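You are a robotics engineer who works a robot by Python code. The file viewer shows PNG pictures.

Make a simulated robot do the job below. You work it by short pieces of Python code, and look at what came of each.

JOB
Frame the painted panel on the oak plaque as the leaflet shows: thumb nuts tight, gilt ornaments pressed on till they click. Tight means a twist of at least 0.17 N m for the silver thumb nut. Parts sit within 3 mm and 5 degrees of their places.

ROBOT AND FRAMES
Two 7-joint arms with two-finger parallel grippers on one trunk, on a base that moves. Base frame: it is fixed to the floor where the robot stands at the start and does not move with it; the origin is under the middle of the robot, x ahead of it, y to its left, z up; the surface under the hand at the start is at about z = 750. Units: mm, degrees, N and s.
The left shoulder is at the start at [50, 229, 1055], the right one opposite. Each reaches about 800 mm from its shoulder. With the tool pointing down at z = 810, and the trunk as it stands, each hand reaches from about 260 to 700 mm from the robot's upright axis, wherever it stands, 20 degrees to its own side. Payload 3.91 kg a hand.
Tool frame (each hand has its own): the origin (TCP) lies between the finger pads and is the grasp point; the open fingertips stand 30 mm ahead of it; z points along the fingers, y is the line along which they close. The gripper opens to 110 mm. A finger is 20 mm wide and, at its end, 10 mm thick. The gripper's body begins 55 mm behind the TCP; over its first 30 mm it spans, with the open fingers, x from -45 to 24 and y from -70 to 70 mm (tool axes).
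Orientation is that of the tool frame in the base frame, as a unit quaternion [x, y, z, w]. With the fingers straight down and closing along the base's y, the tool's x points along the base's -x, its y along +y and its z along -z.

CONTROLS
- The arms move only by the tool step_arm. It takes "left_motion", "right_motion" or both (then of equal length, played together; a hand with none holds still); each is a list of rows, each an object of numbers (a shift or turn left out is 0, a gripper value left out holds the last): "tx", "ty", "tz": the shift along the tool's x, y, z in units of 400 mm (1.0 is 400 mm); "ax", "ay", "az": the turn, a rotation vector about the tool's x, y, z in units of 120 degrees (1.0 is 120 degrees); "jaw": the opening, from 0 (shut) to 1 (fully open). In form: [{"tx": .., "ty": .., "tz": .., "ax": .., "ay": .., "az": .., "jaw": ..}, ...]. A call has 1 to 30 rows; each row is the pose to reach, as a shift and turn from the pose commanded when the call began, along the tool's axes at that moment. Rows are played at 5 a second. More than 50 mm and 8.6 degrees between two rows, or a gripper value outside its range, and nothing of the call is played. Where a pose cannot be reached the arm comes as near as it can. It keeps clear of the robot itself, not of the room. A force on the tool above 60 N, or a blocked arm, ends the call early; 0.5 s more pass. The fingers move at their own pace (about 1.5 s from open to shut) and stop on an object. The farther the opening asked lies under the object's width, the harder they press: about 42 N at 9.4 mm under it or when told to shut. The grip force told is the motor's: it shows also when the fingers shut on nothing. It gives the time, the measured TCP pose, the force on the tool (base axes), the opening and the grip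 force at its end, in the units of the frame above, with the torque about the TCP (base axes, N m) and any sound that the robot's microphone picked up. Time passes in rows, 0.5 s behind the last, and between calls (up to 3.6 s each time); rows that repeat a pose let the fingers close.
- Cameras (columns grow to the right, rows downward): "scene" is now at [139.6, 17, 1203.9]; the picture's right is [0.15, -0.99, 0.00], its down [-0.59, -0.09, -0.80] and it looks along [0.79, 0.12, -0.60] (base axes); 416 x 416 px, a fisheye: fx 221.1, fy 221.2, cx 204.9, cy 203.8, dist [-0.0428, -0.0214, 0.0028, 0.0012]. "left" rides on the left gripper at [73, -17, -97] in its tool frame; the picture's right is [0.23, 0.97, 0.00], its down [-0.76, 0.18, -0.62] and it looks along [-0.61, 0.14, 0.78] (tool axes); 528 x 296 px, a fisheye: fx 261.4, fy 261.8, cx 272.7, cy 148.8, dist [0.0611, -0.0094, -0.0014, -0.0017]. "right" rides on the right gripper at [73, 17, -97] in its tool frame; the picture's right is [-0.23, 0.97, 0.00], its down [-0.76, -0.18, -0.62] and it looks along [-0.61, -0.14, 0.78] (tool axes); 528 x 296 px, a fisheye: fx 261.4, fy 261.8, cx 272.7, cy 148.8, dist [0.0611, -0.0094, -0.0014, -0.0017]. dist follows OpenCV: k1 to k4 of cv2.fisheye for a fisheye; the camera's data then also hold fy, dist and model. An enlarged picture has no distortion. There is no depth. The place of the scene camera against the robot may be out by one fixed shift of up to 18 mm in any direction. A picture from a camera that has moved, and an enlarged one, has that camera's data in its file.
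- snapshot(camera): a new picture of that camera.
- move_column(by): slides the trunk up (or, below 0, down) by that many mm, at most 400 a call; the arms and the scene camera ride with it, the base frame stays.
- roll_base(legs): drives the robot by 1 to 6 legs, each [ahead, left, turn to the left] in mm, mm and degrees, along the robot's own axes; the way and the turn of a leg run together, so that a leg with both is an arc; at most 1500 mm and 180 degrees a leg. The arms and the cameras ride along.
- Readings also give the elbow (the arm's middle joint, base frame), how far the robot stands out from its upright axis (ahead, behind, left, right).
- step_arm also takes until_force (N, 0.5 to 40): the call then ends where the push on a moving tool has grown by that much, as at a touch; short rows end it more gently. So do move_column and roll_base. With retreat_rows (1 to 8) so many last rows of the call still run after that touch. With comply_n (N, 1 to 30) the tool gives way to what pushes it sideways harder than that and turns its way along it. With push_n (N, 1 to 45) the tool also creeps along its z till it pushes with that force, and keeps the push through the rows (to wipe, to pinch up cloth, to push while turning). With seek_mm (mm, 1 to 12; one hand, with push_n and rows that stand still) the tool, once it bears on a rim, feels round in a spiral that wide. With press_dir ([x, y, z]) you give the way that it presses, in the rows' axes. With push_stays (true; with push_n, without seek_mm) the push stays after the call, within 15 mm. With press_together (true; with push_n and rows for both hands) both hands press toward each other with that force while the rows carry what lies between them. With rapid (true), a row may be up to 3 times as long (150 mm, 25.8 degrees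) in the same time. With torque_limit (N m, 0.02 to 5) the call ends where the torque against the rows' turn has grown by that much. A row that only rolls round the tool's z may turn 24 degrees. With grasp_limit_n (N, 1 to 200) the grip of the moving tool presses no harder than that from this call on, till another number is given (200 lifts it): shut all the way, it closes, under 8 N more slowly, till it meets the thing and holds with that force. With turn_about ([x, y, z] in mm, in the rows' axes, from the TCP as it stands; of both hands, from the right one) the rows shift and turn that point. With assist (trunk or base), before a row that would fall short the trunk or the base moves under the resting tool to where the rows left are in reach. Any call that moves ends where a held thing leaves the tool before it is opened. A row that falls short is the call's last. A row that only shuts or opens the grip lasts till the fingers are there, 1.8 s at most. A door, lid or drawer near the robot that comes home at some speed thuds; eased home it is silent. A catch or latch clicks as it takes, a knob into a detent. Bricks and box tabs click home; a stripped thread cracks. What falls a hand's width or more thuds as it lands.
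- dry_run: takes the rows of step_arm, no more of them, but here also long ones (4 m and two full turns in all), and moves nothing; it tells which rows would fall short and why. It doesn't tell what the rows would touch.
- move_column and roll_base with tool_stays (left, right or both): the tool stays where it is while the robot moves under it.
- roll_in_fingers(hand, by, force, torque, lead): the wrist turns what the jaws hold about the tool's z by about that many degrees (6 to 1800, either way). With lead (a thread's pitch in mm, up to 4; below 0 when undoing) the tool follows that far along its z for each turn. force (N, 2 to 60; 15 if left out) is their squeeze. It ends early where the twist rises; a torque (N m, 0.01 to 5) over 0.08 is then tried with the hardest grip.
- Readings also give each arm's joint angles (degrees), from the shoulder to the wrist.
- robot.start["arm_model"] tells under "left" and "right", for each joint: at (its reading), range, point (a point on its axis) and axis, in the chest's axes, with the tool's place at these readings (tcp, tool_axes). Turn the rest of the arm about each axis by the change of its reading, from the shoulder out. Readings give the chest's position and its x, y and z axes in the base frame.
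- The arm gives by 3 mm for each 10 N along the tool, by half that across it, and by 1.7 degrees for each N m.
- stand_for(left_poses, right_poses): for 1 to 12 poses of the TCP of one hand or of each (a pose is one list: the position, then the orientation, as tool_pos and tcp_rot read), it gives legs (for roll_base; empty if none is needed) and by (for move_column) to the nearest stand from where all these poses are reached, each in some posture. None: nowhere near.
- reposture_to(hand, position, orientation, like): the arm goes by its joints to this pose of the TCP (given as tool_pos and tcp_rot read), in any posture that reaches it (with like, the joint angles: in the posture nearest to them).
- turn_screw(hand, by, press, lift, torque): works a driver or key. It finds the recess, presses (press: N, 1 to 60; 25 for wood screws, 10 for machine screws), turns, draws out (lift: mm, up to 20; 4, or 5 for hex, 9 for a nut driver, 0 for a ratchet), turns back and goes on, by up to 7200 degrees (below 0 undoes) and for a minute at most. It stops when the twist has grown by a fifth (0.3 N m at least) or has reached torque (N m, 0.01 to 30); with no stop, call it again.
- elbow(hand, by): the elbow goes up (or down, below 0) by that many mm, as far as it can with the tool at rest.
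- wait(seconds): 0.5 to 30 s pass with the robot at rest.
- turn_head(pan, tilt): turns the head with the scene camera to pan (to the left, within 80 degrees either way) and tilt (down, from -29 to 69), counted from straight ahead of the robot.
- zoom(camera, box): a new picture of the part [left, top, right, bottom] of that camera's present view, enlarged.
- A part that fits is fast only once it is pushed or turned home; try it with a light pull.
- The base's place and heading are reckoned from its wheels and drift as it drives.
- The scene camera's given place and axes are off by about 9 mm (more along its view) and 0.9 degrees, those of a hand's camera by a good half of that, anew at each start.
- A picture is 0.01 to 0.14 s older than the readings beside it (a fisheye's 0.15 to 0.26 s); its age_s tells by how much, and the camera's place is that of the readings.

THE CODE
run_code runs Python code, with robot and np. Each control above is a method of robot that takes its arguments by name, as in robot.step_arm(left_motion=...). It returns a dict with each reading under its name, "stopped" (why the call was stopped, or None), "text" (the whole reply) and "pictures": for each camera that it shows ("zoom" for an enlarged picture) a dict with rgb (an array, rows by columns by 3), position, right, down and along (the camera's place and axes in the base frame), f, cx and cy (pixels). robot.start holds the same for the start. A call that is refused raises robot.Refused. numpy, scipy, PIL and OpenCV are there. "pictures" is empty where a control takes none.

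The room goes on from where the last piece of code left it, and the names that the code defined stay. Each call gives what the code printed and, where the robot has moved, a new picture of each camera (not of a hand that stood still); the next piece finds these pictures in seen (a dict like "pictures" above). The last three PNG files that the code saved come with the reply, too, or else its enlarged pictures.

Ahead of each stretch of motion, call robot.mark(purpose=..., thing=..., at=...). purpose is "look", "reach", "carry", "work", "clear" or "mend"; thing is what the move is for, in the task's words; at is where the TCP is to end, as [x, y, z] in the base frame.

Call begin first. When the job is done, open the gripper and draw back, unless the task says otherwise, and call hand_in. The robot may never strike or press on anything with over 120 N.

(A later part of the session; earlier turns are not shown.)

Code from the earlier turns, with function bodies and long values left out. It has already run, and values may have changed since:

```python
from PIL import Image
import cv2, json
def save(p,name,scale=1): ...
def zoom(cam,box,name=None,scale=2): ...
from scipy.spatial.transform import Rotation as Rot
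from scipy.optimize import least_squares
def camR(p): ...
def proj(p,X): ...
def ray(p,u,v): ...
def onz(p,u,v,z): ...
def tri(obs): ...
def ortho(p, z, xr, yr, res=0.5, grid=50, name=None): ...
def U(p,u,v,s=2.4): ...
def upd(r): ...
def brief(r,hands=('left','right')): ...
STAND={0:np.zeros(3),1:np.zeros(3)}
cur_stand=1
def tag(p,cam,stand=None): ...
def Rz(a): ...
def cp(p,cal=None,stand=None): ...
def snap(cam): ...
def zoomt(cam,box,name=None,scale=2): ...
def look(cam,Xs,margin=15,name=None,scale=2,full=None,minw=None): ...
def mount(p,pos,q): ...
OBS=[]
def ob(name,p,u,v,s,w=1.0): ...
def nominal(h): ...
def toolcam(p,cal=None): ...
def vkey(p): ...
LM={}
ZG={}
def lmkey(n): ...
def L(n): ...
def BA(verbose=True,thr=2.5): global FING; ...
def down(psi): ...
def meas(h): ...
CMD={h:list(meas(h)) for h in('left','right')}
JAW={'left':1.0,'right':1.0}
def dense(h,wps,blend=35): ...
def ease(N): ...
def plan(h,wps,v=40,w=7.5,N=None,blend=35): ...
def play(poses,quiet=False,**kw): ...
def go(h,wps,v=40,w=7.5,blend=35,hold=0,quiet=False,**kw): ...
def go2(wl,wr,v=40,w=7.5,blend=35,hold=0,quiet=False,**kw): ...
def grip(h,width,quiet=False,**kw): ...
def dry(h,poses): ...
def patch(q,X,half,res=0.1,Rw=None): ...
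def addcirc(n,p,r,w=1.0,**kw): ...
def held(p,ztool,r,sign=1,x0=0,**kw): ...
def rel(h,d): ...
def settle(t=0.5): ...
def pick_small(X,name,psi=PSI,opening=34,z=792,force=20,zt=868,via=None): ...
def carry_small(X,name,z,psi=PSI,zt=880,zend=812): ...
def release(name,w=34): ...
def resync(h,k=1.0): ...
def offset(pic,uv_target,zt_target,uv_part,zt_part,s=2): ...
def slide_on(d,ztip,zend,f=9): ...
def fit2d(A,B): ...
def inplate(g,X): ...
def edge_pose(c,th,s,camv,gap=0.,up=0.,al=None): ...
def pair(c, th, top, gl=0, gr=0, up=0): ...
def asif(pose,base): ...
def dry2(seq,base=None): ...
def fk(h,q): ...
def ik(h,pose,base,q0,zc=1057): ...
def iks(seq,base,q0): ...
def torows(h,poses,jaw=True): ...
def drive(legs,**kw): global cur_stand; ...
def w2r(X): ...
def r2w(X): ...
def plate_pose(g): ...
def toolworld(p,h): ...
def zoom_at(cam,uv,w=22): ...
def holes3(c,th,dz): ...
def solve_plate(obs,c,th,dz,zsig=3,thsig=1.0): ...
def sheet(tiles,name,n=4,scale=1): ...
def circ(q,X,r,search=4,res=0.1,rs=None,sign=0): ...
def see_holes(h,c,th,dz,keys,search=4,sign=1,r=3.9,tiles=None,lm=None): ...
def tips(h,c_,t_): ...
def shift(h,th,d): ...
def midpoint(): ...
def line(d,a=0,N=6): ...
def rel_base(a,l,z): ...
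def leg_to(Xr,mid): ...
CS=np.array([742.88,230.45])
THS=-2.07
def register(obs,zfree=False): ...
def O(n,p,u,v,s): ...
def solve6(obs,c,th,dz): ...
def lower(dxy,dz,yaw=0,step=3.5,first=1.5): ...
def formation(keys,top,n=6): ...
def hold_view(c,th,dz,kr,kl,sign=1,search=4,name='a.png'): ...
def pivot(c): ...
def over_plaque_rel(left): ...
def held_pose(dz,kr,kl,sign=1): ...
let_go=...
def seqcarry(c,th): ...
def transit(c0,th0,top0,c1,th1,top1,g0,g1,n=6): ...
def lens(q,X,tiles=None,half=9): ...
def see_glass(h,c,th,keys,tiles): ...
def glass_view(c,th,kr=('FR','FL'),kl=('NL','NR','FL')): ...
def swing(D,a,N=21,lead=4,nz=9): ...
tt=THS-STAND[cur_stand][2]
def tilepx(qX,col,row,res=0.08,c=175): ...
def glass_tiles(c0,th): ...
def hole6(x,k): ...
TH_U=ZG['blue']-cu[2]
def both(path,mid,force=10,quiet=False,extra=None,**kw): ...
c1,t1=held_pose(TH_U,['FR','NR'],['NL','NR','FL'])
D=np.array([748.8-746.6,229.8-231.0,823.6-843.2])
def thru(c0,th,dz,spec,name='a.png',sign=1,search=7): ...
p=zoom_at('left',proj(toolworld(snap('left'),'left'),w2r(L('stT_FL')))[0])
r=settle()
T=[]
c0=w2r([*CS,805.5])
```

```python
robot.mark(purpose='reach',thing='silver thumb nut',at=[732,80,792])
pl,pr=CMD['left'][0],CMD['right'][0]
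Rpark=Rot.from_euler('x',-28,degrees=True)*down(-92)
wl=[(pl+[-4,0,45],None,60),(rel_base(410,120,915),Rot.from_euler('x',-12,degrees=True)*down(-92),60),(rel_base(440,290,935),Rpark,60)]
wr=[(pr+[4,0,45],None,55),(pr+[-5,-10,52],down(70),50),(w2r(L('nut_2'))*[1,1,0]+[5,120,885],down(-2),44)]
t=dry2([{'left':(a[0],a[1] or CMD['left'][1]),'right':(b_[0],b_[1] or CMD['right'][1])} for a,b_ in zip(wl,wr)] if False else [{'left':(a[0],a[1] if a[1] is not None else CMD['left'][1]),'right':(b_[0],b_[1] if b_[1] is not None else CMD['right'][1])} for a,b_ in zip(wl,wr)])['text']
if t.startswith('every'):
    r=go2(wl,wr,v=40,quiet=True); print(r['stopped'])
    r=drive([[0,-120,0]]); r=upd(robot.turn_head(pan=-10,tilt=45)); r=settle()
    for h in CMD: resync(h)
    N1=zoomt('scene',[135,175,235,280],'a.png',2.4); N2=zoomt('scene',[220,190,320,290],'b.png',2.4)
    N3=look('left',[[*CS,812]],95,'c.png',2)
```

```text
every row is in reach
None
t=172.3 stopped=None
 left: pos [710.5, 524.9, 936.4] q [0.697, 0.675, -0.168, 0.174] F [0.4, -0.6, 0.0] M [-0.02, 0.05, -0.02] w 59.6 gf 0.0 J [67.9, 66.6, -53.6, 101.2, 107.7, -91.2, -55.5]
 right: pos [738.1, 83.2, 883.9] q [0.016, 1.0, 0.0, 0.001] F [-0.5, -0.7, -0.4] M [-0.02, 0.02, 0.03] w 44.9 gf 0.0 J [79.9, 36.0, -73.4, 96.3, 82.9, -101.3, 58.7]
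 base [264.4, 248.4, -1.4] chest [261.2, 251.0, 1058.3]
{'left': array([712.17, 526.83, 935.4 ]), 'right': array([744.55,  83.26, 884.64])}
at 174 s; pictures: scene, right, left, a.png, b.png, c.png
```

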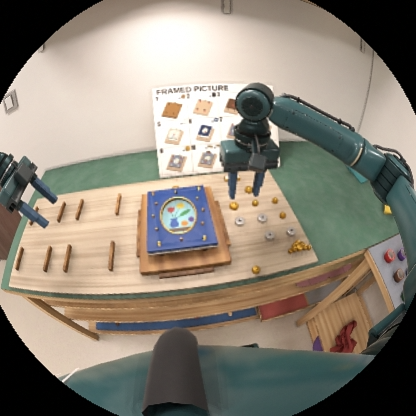

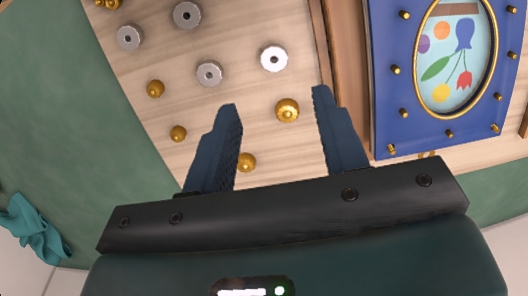

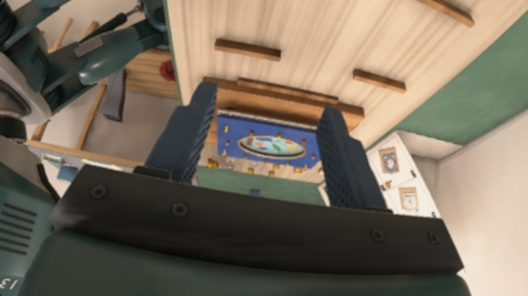

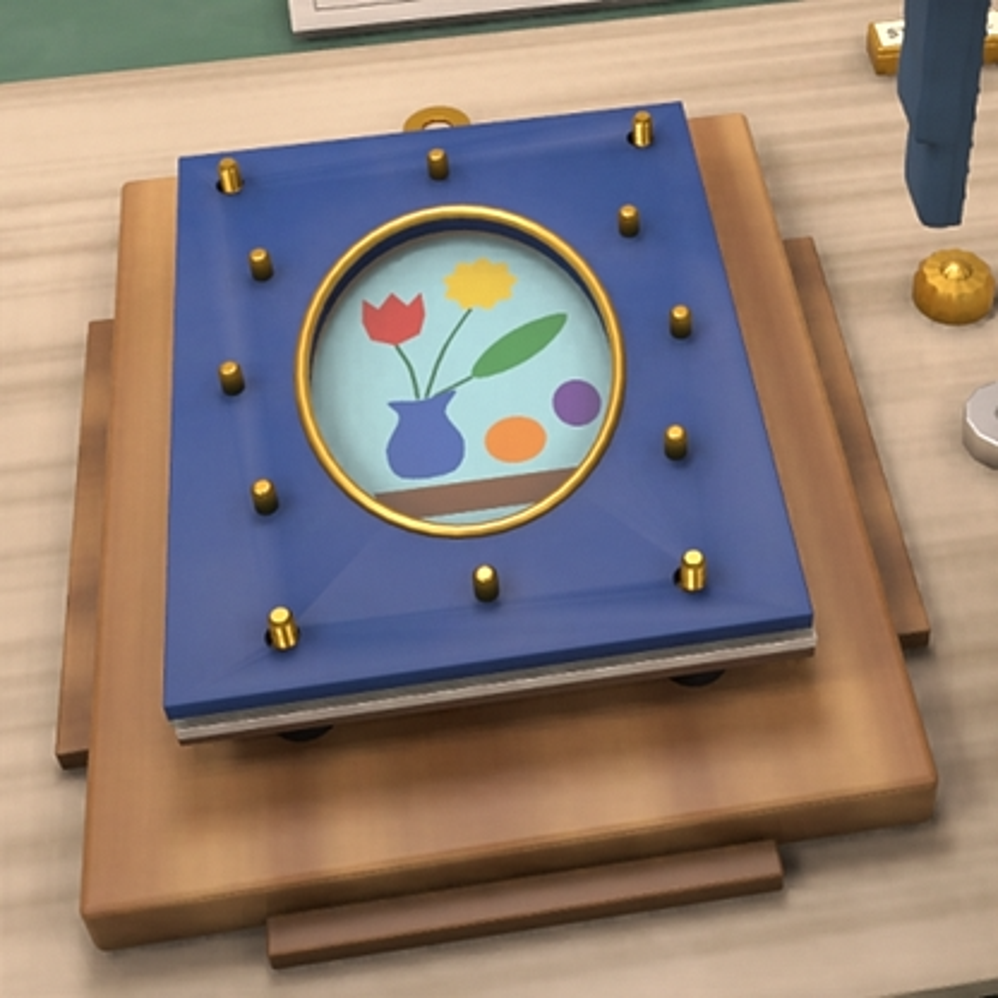

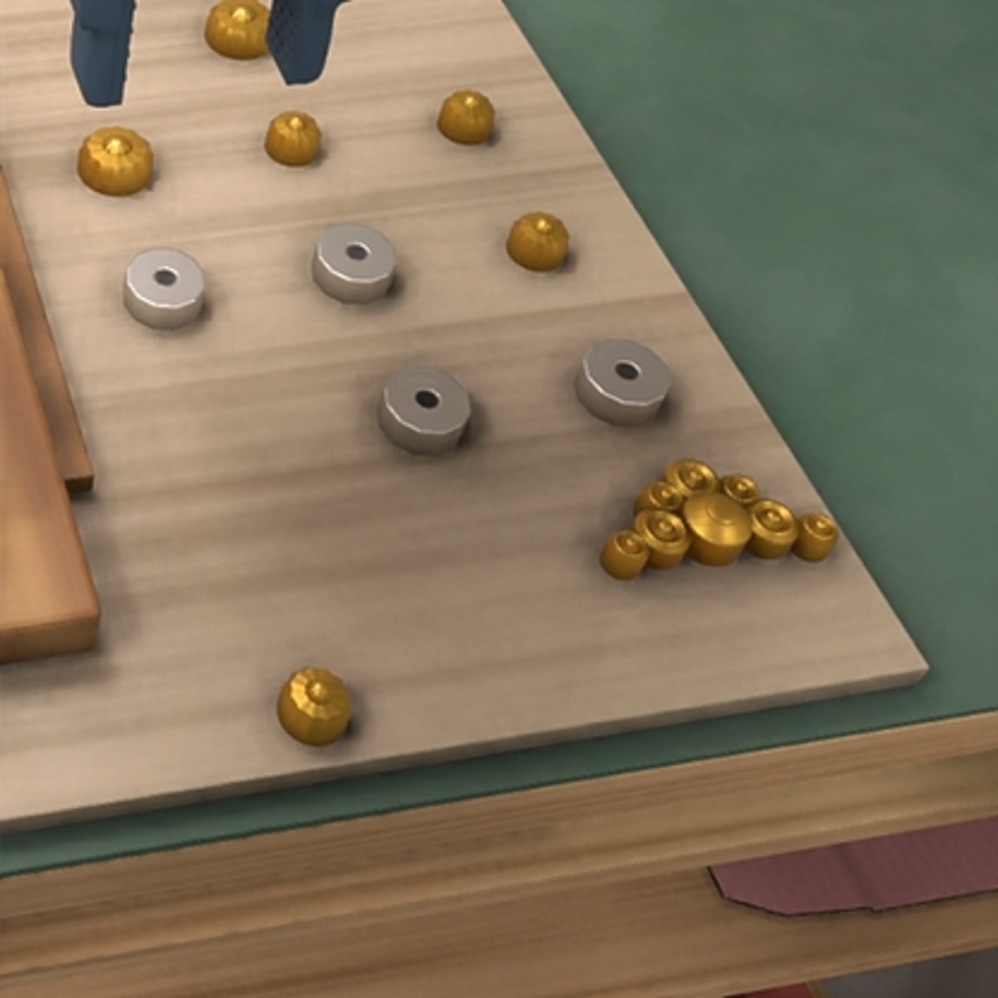

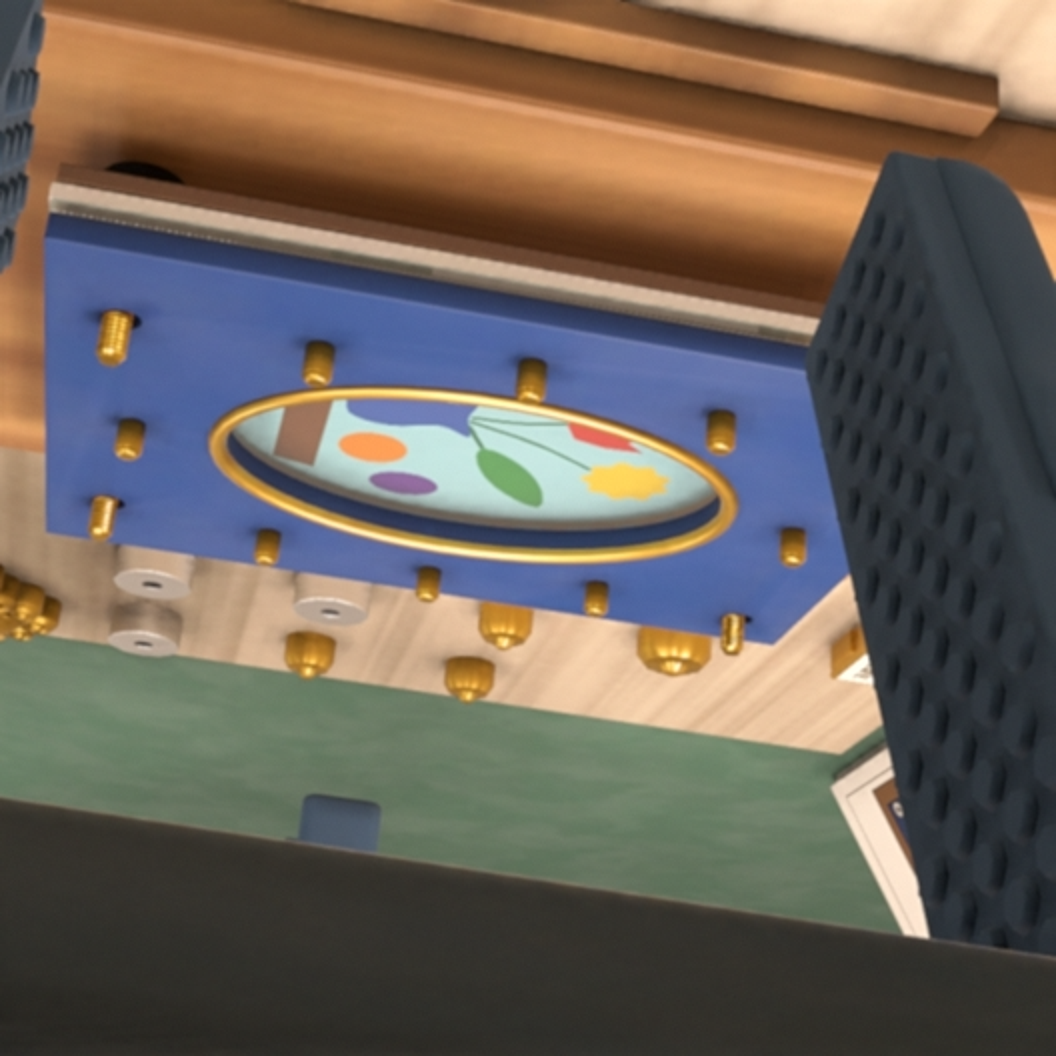

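```python
o=[O('stT_NR',N1,693,557,2.4),O('stT_NL',N1,279,613,2.4),O('stT_FL',N1,227,163,2.4),O('stT_FR',N1,641,117,2.4),O('nut_1',N2,427,398,2.4),O('nut_2',N2,165,276,2.4),O('nut_3',N2,357,251,2.4),O('nut_4',N2,627,371,2.4)]
register(o)
for n,p,u,v in o: OBS.append((n,p,u,v,1.0))
for n,u,v in (('T',436,154),('B',485,572),('L1',260,254),('L2',229,368),('L3',262,486),('R1',628,210),('R2',680,310),('R3',675,432)): ob('peg_'+n,N1,u,v,2.4)
for n,u,v in (('peg_T',793,560),('peg_B',128,454),('peg_L1',721,446),('peg_L2',531,396),('peg_L3',317,380),('peg_R1',596,611),('peg_R2',428,596),('peg_R3',266,561),('stT_NL',111,359),('stT_NR',100,536),('stT_FR',732,650),('nut_1',153,584),('nut_4',143,643),('nut_3',330,612)): ob(n,N3,u,v,2,0.8)
ZG['peg']=817.
N4=look('right',[L('nut_2'),L('nut_3'),L('nut_1')],16,'a.png',2); N5=look('right',[[*CS,815]],80,'b.png',2)
for n in ('nut_1','nut_2','nut_3'): addcirc(n,N4,3.2,w=0.5,sign=1,search=4)
BA()
for k in LM:
    if k.startswith('peg'): print(k,LM[k],Rz(-THS)[:2,:2]@(LM[k]-CS),proj(cp(N5),L(k))[0]*2+.5)
```

```text
stand [-6.74  3.02 -0.59] res [[0.2, 0.1], [0.2, 0.4], [0.5, -0.1], [1.0, -0.1], [-0.4, 0.2], [-0.2, 0.4], [-0.6, 0.2], [-0.4, -0.5]]
nut_1 off [-2.1 -1.4] r 3.32 s 5.04
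nut_2 off [-1.5 -1.4] r 3.42 s 4.33
nut_3 off [-1.8 -1.7] r 3.42 s 3.07
rms px 0.3388435662421622 finger 1.109518584048123 [ 9.68 30.24  0.67]
scene [-2.4   3.96  1.67  0.4  -0.6  -0.29] +- [2.58 2.7  2.96 0.07 0.08 0.07]
left [ 2.21  1.69 -1.46 -0.11 -0.11  0.05] +- [0.25 0.39 0.54 0.08 0.08 0.06]
right [ -0.45   3.79 -10.8    0.06  -0.48  -0.17] +- [0.22 0.4  0.56 0.08 0.07 0.06]
shift [ 7.38  6.33 -1.  ] +- [2.24 2.61 3.49]
stands {1: array([0., 0., 0.]), 0: array([-4.46, -2.94,  0.11]), 2: array([ 0.54,  6.22, -0.06]), 3: array([0., 0., 0.]), 4: array([-0., -0., -0.]), 5: array([ 0., -0., -0.]), 6: array([ 0., -0.,  0.]), 7: array([-6.43,  1.95, -0.45])}
{'stT': (np.float64(818.1), np.float64(0.7)), 'stB': (np.float64(778.9), np.float64(0.8)), 'ring': (np.float64(779.1), np.float64(0.9)), 'sp': (np.float64(772.7), np.float64(0.8)), 'nut': (np.float64(769.4), np.float64(0.8)), 'blue': (np.float64(778.1), np.float64(0.8)), 'paint': (np.float64(776.7), np.float64(0.8)), 'brown': (np.float64(776.6), np.float64(0.8)), 'glass': (np.float64(773.9), np.float64(0.8)), 'board': (np.float64(758.0), np.float64(0.8)), 'peg': (np.float64(816.8), np.float64(0.7))}
bad []
view noise [('scene', [0.6, 0.2, -0.2, 0.0, -0.0, 0.0]), ('right', [-0.0, -0.3, 0.2, -0.0, -0.0, -0.0]), ('left', [-0.5, 0.3, 0.1, 0.0, 0.0, 0.0]), ('right', [0.1, -0.5, 0.3, 0.0, -0.0, -0.0]), ('left', [-0.1, 0.3, -0.8, 0.0, 0.0, 0.1]), ('scene', [-0.1, -0.1, -0.4, 0.0, -0.0, -0.1]), ('left', [-0.9, -0.6, -0.1, 0.0, -0.1, -0.1]), ('right', [0.9, 0.8, -0.5, 0.0, -0.0, 0.0])]
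peg_T [817.6  228.83] [74.73  1.08] [402.93 842.81]
peg_B [668.35 233.44] [-74.59   0.29] [636.4   62.49]
peg_L1 [786.5  280.32] [41.79 51.41] [678.25 687.78]
peg_L2 [745.91 289.87] [ 0.88 59.49] [818.32 490.01]
peg_L3 [704.87 283.13] [-39.89  51.27] [895.15 245.87]
peg_R1 [783.09 179.12] [ 42.04 -49.85] [210.58 776.21]
peg_R2 [742.16 172.56] [  1.37 -57.88] [190.38 627.  ]
peg_R3 [701.37 181.83] [-39.73 -50.09] [252.78 407.97]
at 174 s; pictures: a.png, b.png
```

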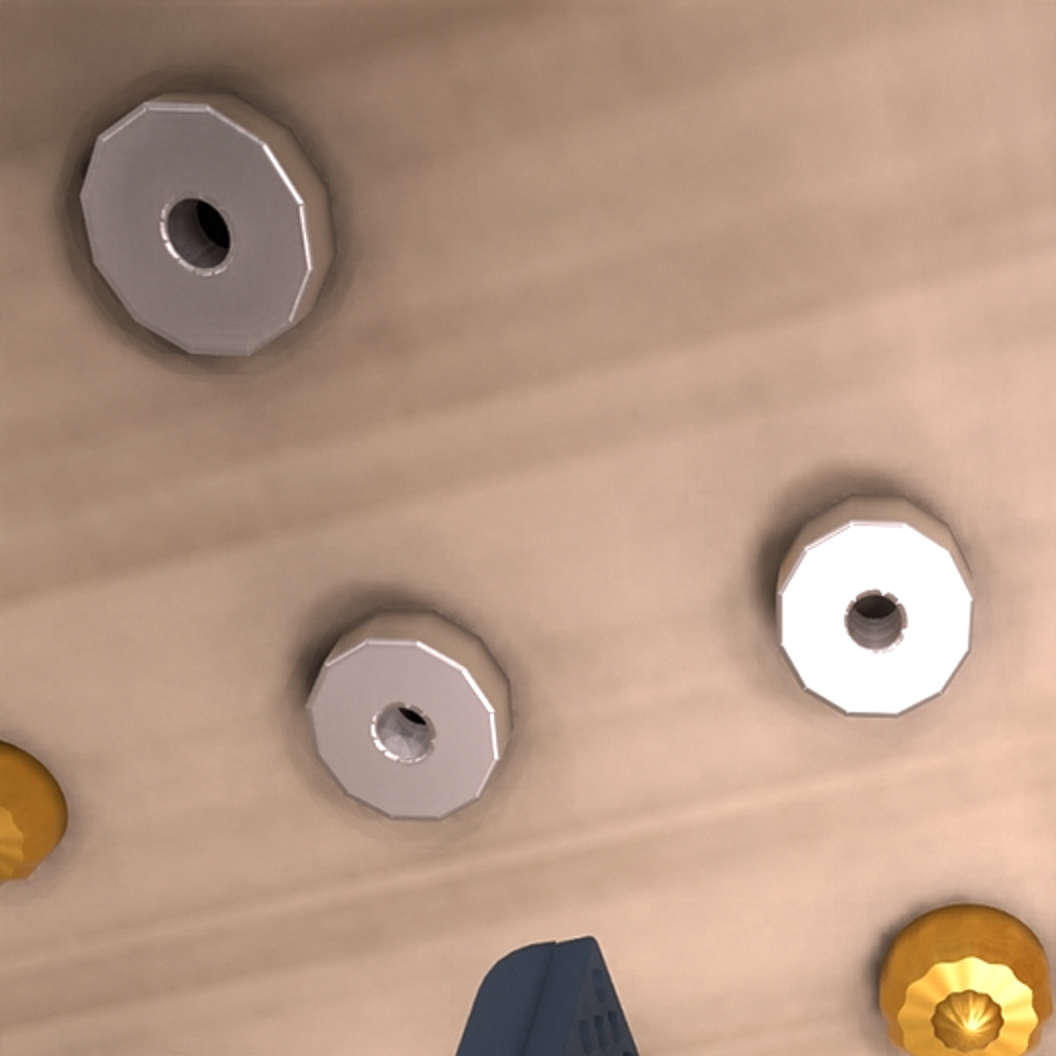

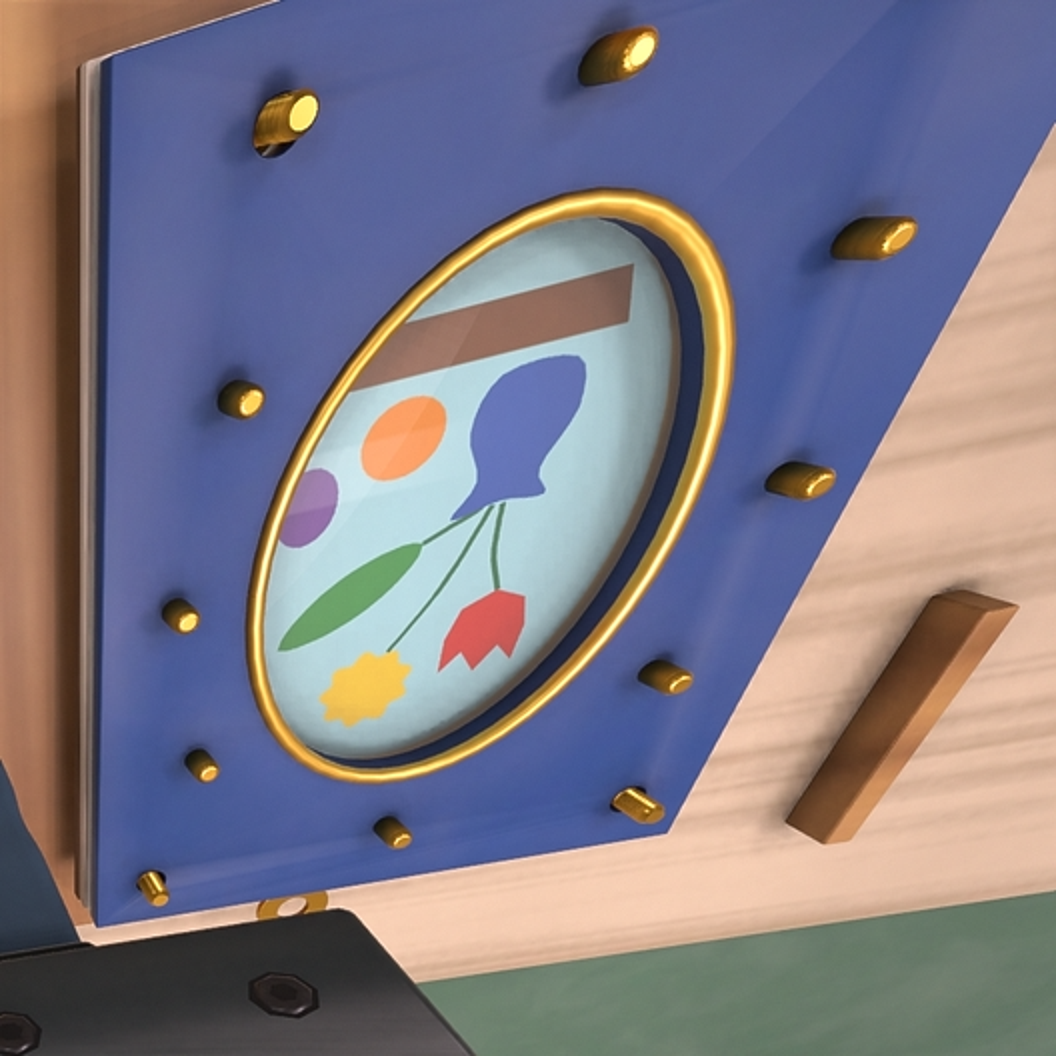

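```python
ZB=ZG['board']; PS=THS-STAND[cur_stand][2]
def reach_part(Xw,name,psi,opening,z,zt=872,first=False):
    h='right'; X=w2r(Xw); p=CMD[h][0]
    robot.mark(purpose='reach',thing=name,at=[float(X[0]),float(X[1]),float(z)])
    if first: wps=[([X[0],X[1],z+40],down(psi),opening),([X[0],X[1],z],down(psi),opening)]
    else: wps=[([p[0],p[1],max(zt,p[2])],None,opening),([X[0],X[1],zt-5],down(psi),opening),([X[0],X[1],z],down(psi),opening)]
    r=go(h,wps,quiet=True,blend=22,v=36)
    if r['stopped']: brief(r,[h]); raise RuntimeError('stopped')
    r=settle(); brief(r,[h]); return r
def nut_in_hand(zt,name=None):
    p=zoomt('right',[230,72,318,160]); tc=toolcam(p)
    X,rr,s=circ(tc,np.array([0,0,zt]),3.3,search=4.5,sign=1,rs=np.arange(3.0,3.6,.1)); print('nut',X,round(rr,2),round(float(s),2))
    if name:
        im=p['rgb'].copy()
        for r_ in (rr,12.5):
            for a in np.linspace(0,2*np.pi,40): u,v=proj(tc,X+[r_*np.cos(a),r_*np.sin(a),0])[0]; cv2.circle(im,(int(round(u)),int(round(v))),1,(0,255,0),-1)
        save(im,name,2)
    return X,p
r=reach_part(L('nut_2'),'silver thumb nut',PS,42,ZB+33.5,first=True)
zn=meas('right')[0][2]-ZG['nut']; Xn,p=nut_in_hand(zn,'a.png')
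```

```text
t=176.0 stopped=None
 right: pos [736.8, 81.4, 794.1] q [0.012, 1.0, 0.0, 0.0] F [0.8, 0.3, -0.4] M [-0.01, -0.01, 0.01] w 41.6 gf 0.2 J [70.9, 36.0, -77.4, 95.0, 74.8, -92.5, 56.9]
 base [264.4, 248.1, -1.4] chest [261.6, 251.0, 1058.8]
nut [ 0.1  -0.7  24.65] 3.6 2.27
at 176 s; pictures: scene, right, a.png
```

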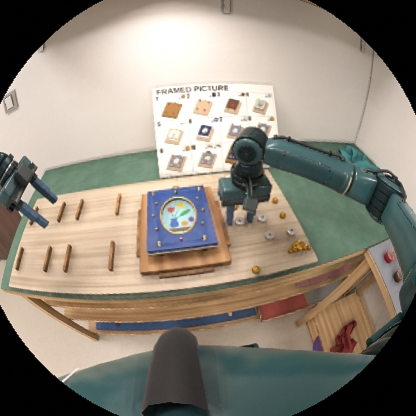

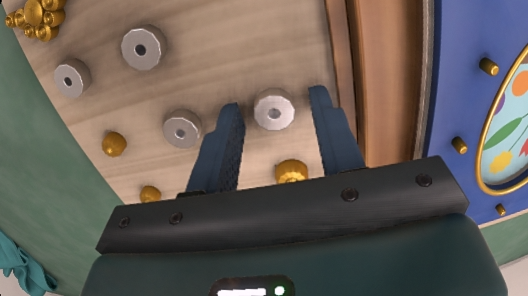

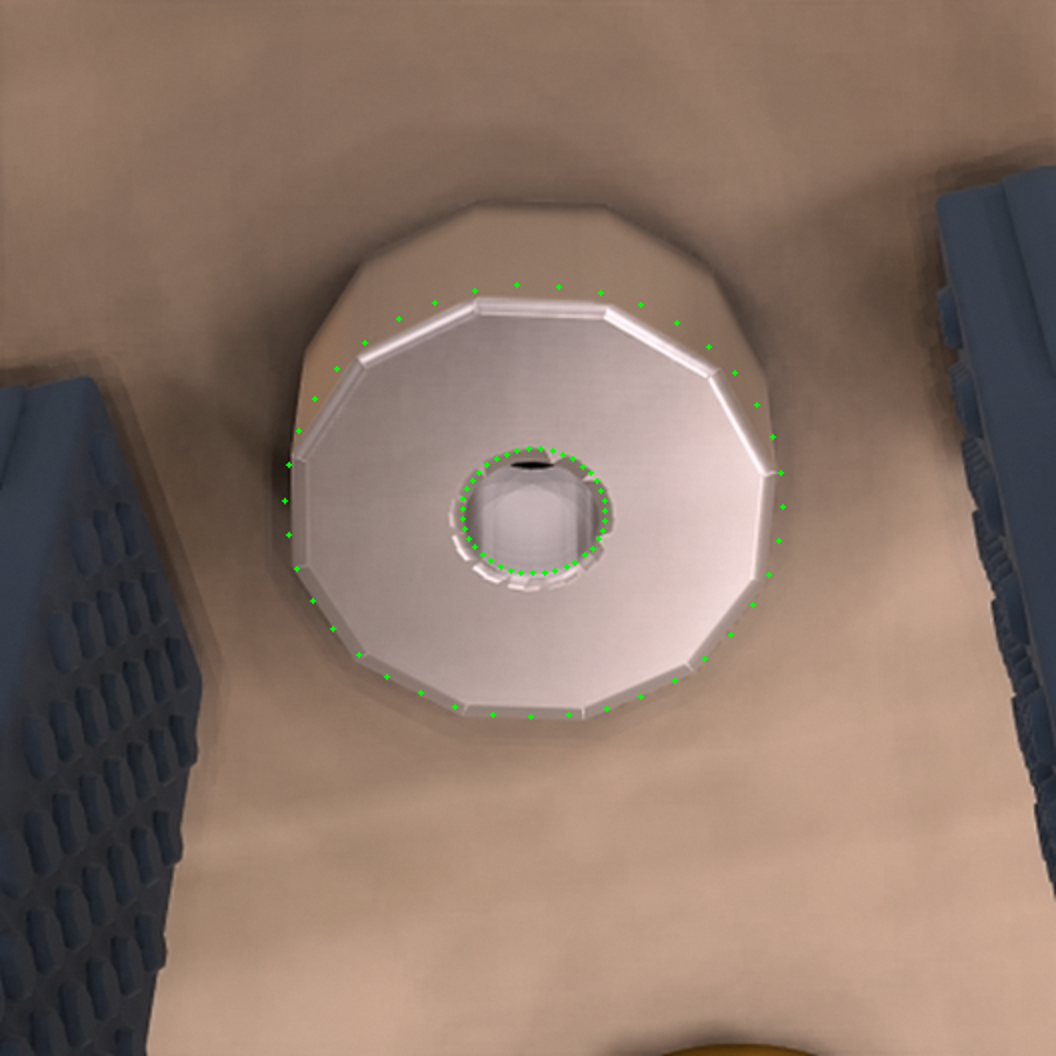

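```python
tc=toolcam(p)
cor=np.array([onz(*U(tc,u,v,2),zn+0.3) for u,v in [(476,297),(606,303),(716,371),(776,472),(762,583),(692,668),(584,719),(462,714),(360,660),(297,568),(294,458),(359,358)]])
cc=cor.mean(0); print(cc,np.linalg.norm(cor-cc,axis=1),np.degrees(np.arctan2(*(cor-cc)[:,[1,0]].T))%30)
q=cp(N4)
for n,pts in (('nut_1',[(146,98),(209,101),(268,141),(306,203)]),('nut_3',[(366,639),(418,641),(467,668),(497,712)])):
    print(n,[round(float(np.degrees(np.arctan2(*(onz(*U(q,u,v,2),ZG['nut'])-onz(*U(q,*({'nut_1':(197,235),'nut_3':(404,733)}[n]),2),ZG['nut']))[[1,0]]))-THS)%30,1) for u,v in pts])
P=rel('right',[cc[0],cc[1],0]); P[2]=CMD['right'][0][2]-(meas('right')[0][2]-(ZB+33.3))
r=go('right',[(P,down(PS+15),32)],w=6,quiet=True)
r=grip('right',0,grasp_limit_n=25); r=settle()
zg=meas('right')[0][2]; zn=zg-ZG['nut']; Xn,p=nut_in_hand(zn,'a.png'); print(zg)
```

```text
[-0.49 -0.93 24.95] [12.61 12.52 12.27 12.47 12.35 12.24 12.49 12.43 12.34 12.33 12.35 12.36] [ 0.77 29.53  0.    0.27  0.62 29.95  0.28  0.33 29.69 29.61 29.65  0.22]
nut_1 [27.4, 28.1, 29.1, 0.3]
nut_3 [29.5, 29.5, 29.1, 29.4]
t=178.4 stopped=None
 right: pos [736.7, 82.7, 790.6] q [-0.116, 0.993, 0.0, -0.001] F [0.7, 0.7, -0.7] M [-0.01, -0.02, 0.01] w 23.2 gf 23.5 J [71.1, 36.0, -78.2, 94.6, 74.9, -91.7, 42.0]
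 base [264.4, 248.1, -1.4] chest [261.6, 251.0, 1058.8]
 right joints allow a turn about the tool's z of: [130.0, -210.0]
nut [ 1.    0.1  21.15] 3.6 2.02
790.6
at 179 s; pictures: scene, right, a.png
```

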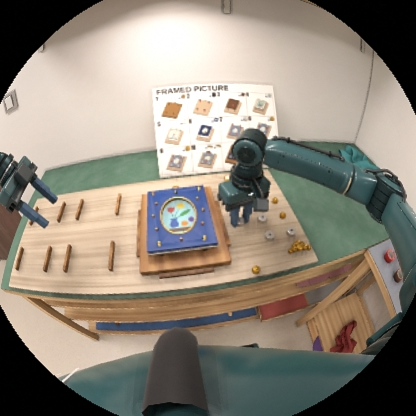

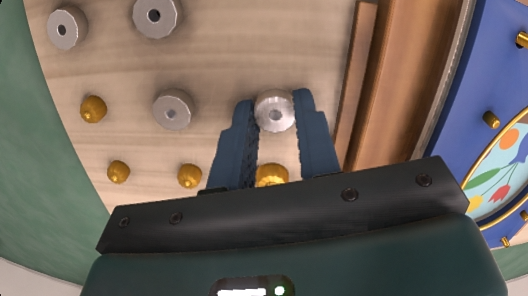

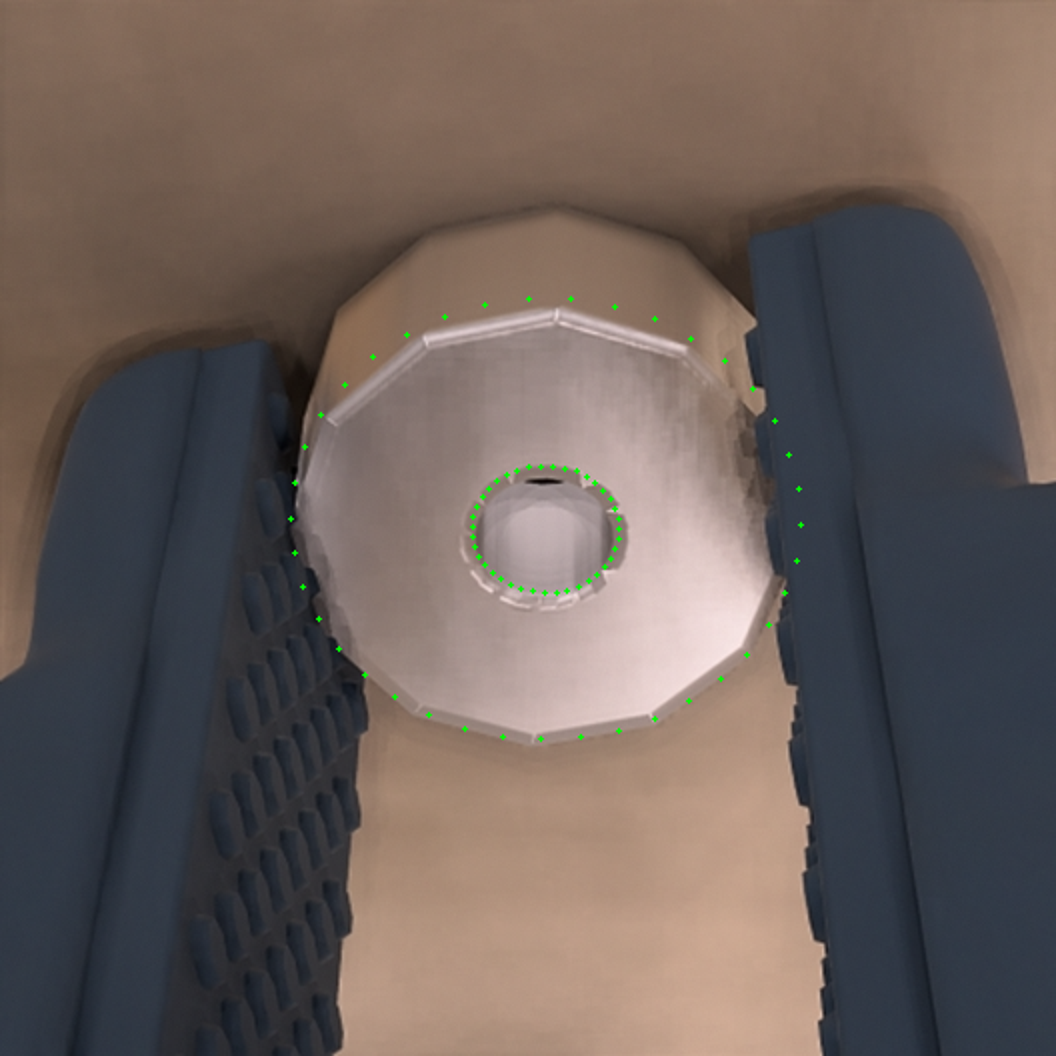

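```python
def carry_turn(Xw,name,z,psi0,psi1,zt=878,zend=846,off=(0,0)):
    h='right'; X=w2r(Xw); p=CMD[h][0]; X=X-down(psi1).apply([off[0],off[1],0])
    robot.mark(purpose='carry',thing=name,at=[float(X[0]),float(X[1]),float(zend)])
    a=np.array([p[0],p[1],zt]); b_=np.array([X[0],X[1],zt]); d=psi1-psi0
    wps=[(a,down(psi0+0.15*d)),((a+b_)/2,down(psi0+0.55*d)),(b_,down(psi0+0.95*d)),([X[0],X[1],z],down(psi1))]
    r=go(h,wps,quiet=True,blend=25,w=8.2,v=36)
    if r['stopped']: brief(r,[h]); raise RuntimeError('stopped')
    r=settle(); brief(r,[h]); return r
def side_views(Xw,name='b.png',m=20):
    a=look('left',[Xw],m); b_=look('scene',[Xw],m)
    save(np.concatenate([a['rgb'][::-1,::-1],np.array(Image.fromarray(b_['rgb']).resize((528,528),Image.BICUBIC))],1),name,1.3); return a,b_
zbot=zg-ZB   # tool z of the nut's underside
r=carry_turn(L('stT_NR'),'silver thumb nut',ZG['stT']+zbot+4,PS+15,PS+180,off=(0.55,0))
P1=zoomt('right',[230,62,318,150],'a.png',2); sa,sb=side_views(L('stT_NR')+[0,0,5])
```

```text
t=184.2 stopped=None
 right: pos [668.3, 186.1, 854.6] q [1.0, -0.016, -0.001, 0.001] F [-0.7, 0.7, -0.7] M [-0.01, 0.0, -0.02] w 23.2 gf 23.4 J [81.1, 25.1, -82.0, 106.0, 83.5, -96.3, -99.7]
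 base [264.4, 248.1, -1.4] chest [261.3, 250.2, 1054.9]
at 184 s; pictures: scene, right, a.png, b.png
```

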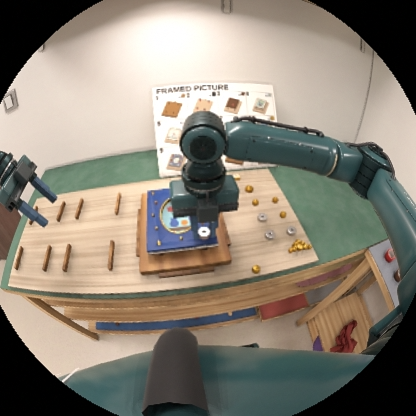

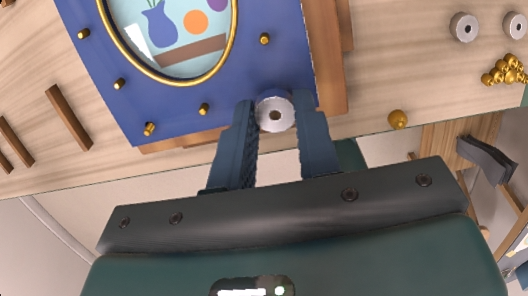

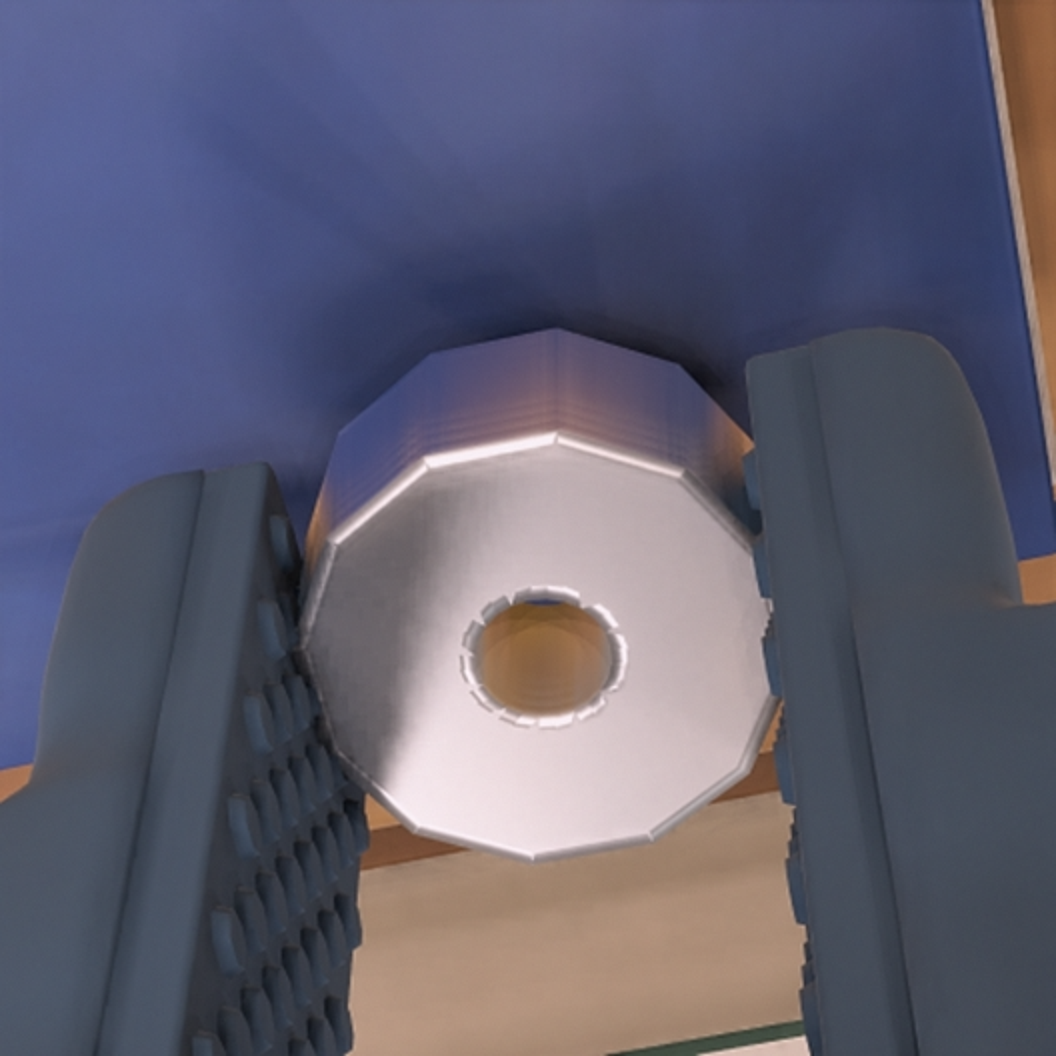

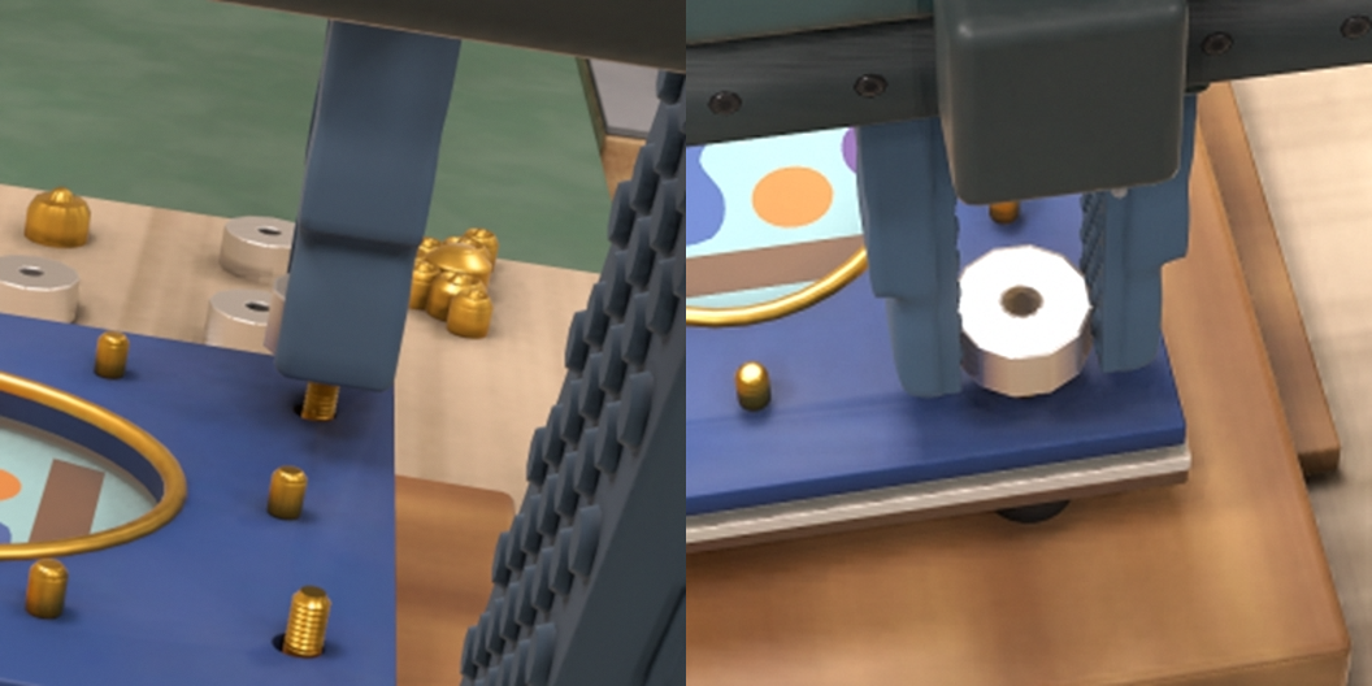

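```python
def pnp(names,target,tiles_name='c.png',search=3.5,manual=None,skip=(),add=True):
    h='right'; full=snap(h); obs=[]; T=[]
    for n in names:
        X=w2r(L(n)); uv=proj(toolworld(full,h),X)[0]
        if not(0<uv[0]<528 and 0<uv[1]<296): print(n,'out of view'); continue
        p=zoom_at(h,uv); q=toolworld(p,h); r0=2.0 if n.startswith('st') else 1.75
        Y,rr,s=circ(q,X,r0,search=search,res=0.06,rs=np.arange(r0-.25,r0+.26,.06))
        im,d=patch(q,Y,6,0.048); im=im.copy(); cv2.circle(im,(125,125),int(rr/0.048),(0,255,0),1); cv2.putText(im,n,(4,14),0,0.5,(255,255,255),1); T.append(im)
        if n not in skip: obs.append((n,q,proj(q,Y)[0],X,p))
        print(n,(Y-X)[:2],round(rr,2),round(float(s),2),end=' | ')
    sheet(T,tiles_name); P,R=meas(h)
    def tf(x,X): return P+Rot.from_rotvec(np.radians(x[3:])).apply(X-P)+x[:3]
    def f(x): return np.r_[np.concatenate([(proj(q,tf(x,X))[0]-uv)*np.linalg.norm(X-q['position'])/q['f']/0.2 for n,q,uv,X,p in obs]),x[:3]/1.5,x[3:]/0.15]
    s=least_squares(f,np.zeros(6),loss='soft_l1',f_scale=1.5); print('\nfit',s.x,'res',(s.fun[:-6]*0.2).round(2))
    Xt=tf(s.x,w2r(L(target))); t=R.inv().apply(Xt-P); print('target in tool',t)
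    return t,obs
t,ob1=pnp(['peg_B','peg_R3','peg_L3','stT_NL','peg_L2'],'stT_NR')
tc=toolcam(P1); nut=onz(*U(tc,543,657,2),zn); print('nut',nut)
```

```text
peg_B [-0.36 -0.9 ] 1.98 2.49 | peg_R3 [-0.06 -1.44] 1.98 2.32 | peg_L3 [-0.12 -0.3 ] 1.5 2.83 | stT_NL [-0.54 -0.84] 1.99 2.74 | peg_L2 [ 0.06 -0.9 ] 1.92 2.46 | 
fit [ 0.12 -1.46  0.87  0.01  0.08  0.03] res [ 0.15 -0.02 -0.08  0.11  0.53 -0.08 -0.17 -0.08 -0.18  0.06]
target in tool [ 0.64  0.8  35.6 ]
nut [ 0.69 -0.08 21.15]
at 184 s; pictures: c.png
```

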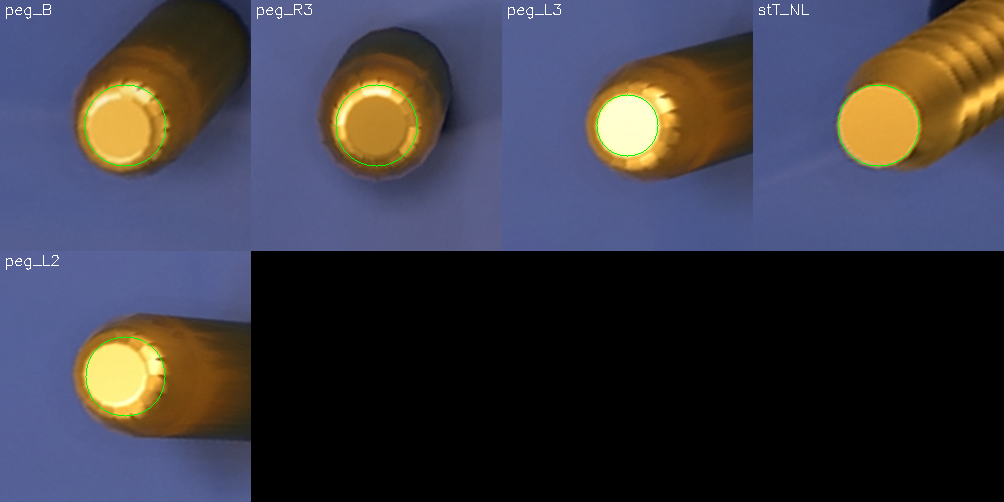

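```python
def pnp(names,target,tiles_name='c.png',search=3.0,skip=(),quiet=False):
    h='right'; full=snap(h); obs=[]; T=[]
    for n in names:
        X=w2r(L(n)); uv=proj(toolworld(full,h),X)[0]
        if not(0<uv[0]<528 and 0<uv[1]<296): continue
        p=zoom_at(h,uv); q=toolworld(p,h); r0=2.0 if n.startswith('st') else 1.45
        Y,rr,s=circ(q,X,r0,search=search,res=0.06,rs=np.arange(r0-.12,r0+.13,.06))
        im,d=patch(q,Y,6,0.048); im=im.copy(); cv2.circle(im,(125,125),int(rr/0.048),(0,255,0),1); cv2.putText(im,n,(4,14),0,0.5,(255,255,255),1); T.append(im)
        if n not in skip and s>1.2: obs.append((n,q,proj(q,Y)[0],X,p))
        if not quiet: print(n,(Y-X)[:2],round(float(s),2),end=' | ')
    if tiles_name: sheet(T,tiles_name)
    P,R=meas(h)
    def tf(x,X): return P+Rot.from_rotvec(np.radians(x[3:])).apply(X-P)+x[:3]
    def f(x): return np.r_[np.concatenate([(proj(q,tf(x,X))[0]-uv)*np.linalg.norm(X-q['position'])/q['f']/0.2 for n,q,uv,X,p in obs]),x[:3]/1.5,x[3:]/0.15]
    s=least_squares(f,np.zeros(6),loss='soft_l1',f_scale=1.5); print('\nfit',s.x,'res',(s.fun[:-6]*0.2).round(2))
    Xt=tf(s.x,w2r(L(target) if isinstance(target,str) else target)); t=R.inv().apply(Xt-P); print('target in tool',t)
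    return t,obs
t,ob1=pnp(['peg_B','peg_R3','peg_L3','stT_NL','peg_L2'],'stT_NR',None)
for n,q,uv,X,p in ob1: OBS.append((n,p,uv[0],uv[1],0.4))
d=t-nut; P=rel('right',[d[0],d[1],0]); z0=P[2]
r=go('right',[(P+[0,0,-0.5],)],quiet=True)
r=play({'right':[(P+[0,0,-z],CMD['right'][1],JAW['right']) for z in (1.5,3,4.5,6,7.5,9)]},until_force=4)
r=settle(); brief(r,['right'])
t2,_=pnp(['peg_B','peg_R3','peg_L3','stT_NL','peg_L2'],'stT_NR',None); print('nut underside at',zbot)
P1=zoomt('right',[230,62,318,150],'a.png',2); sa,sb=side_views(L('stT_NR')+[0,0,5])
```

```text
peg_B [-0.72 -0.48] 2.05 | peg_R3 [-0.06 -0.96] 1.95 | peg_L3 [-0.12 -0.3 ] 2.84 | stT_NL [-0.54 -0.84] 2.74 | peg_L2 [ 0.06 -0.42] 2.41 | 
fit [ 0.08 -1.1   0.9  -0.03  0.02  0.04] res [ 0.07 -0.35  0.06  0.09  0.18  0.05 -0.47 -0.   -0.04  0.06]
target in tool [ 0.64  0.47 35.57]
t=186.8 stopped=stopped in row 6 (right hand): the force on the tool changed by as much as was asked; the commanded pose now lies on the row's line, as far along as the tool got
 right: pos [667.9, 184.7, 843.4] q [1.0, -0.015, 0.002, 0.001] F [-0.3, -0.1, 0.8] M [0.0, 0.01, 0.0] w 22.6 gf 24.6 J [80.3, 25.4, -82.6, 106.1, 82.2, -95.5, -100.0]
 base [264.4, 248.1, -1.4] chest [261.3, 250.2, 1054.9]
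 right joints allow a turn about the tool's z of: [270.0, -70.0]
 stopped in row 6 (right hand): the force on the tool changed by as much as was asked; the commanded pose now lies on the row's line, as far along as the tool got
t=187.3 stopped=None
 right: pos [667.9, 184.7, 843.4] q [1.0, -0.015, 0.002, 0.001] F [0.2, -0.1, -1.3] M [-0.06, 0.01, 0.0] w 22.6 gf 24.4 J [80.3, 25.4, -82.6, 106.1, 82.2, -95.5, -100.0]
 base [264.4, 248.1, -1.4] chest [261.3, 250.2, 1054.9]
peg_B [-0.54 -1.8 ] 2.08 | peg_R3 [-0.12 -1.32] 1.98 | peg_L3 [-0.72 -2.28] 2.74 | stT_NL [-0.42 -3.  ] 2.23 | peg_L2 [-1.14 -2.34] 2.35 | 
fit [-0.63 -1.38 -1.23 -0.05  0.02  0.24] res [ 0.05 -0.35  0.14  0.18  0.11 -0.02 -0.55  0.03 -0.03  0.04]
target in tool [ 0.1  -0.62 26.5 ]
nut underside at 32.560367630970404
at 187 s; pictures: scene, right, a.png, b.png
```

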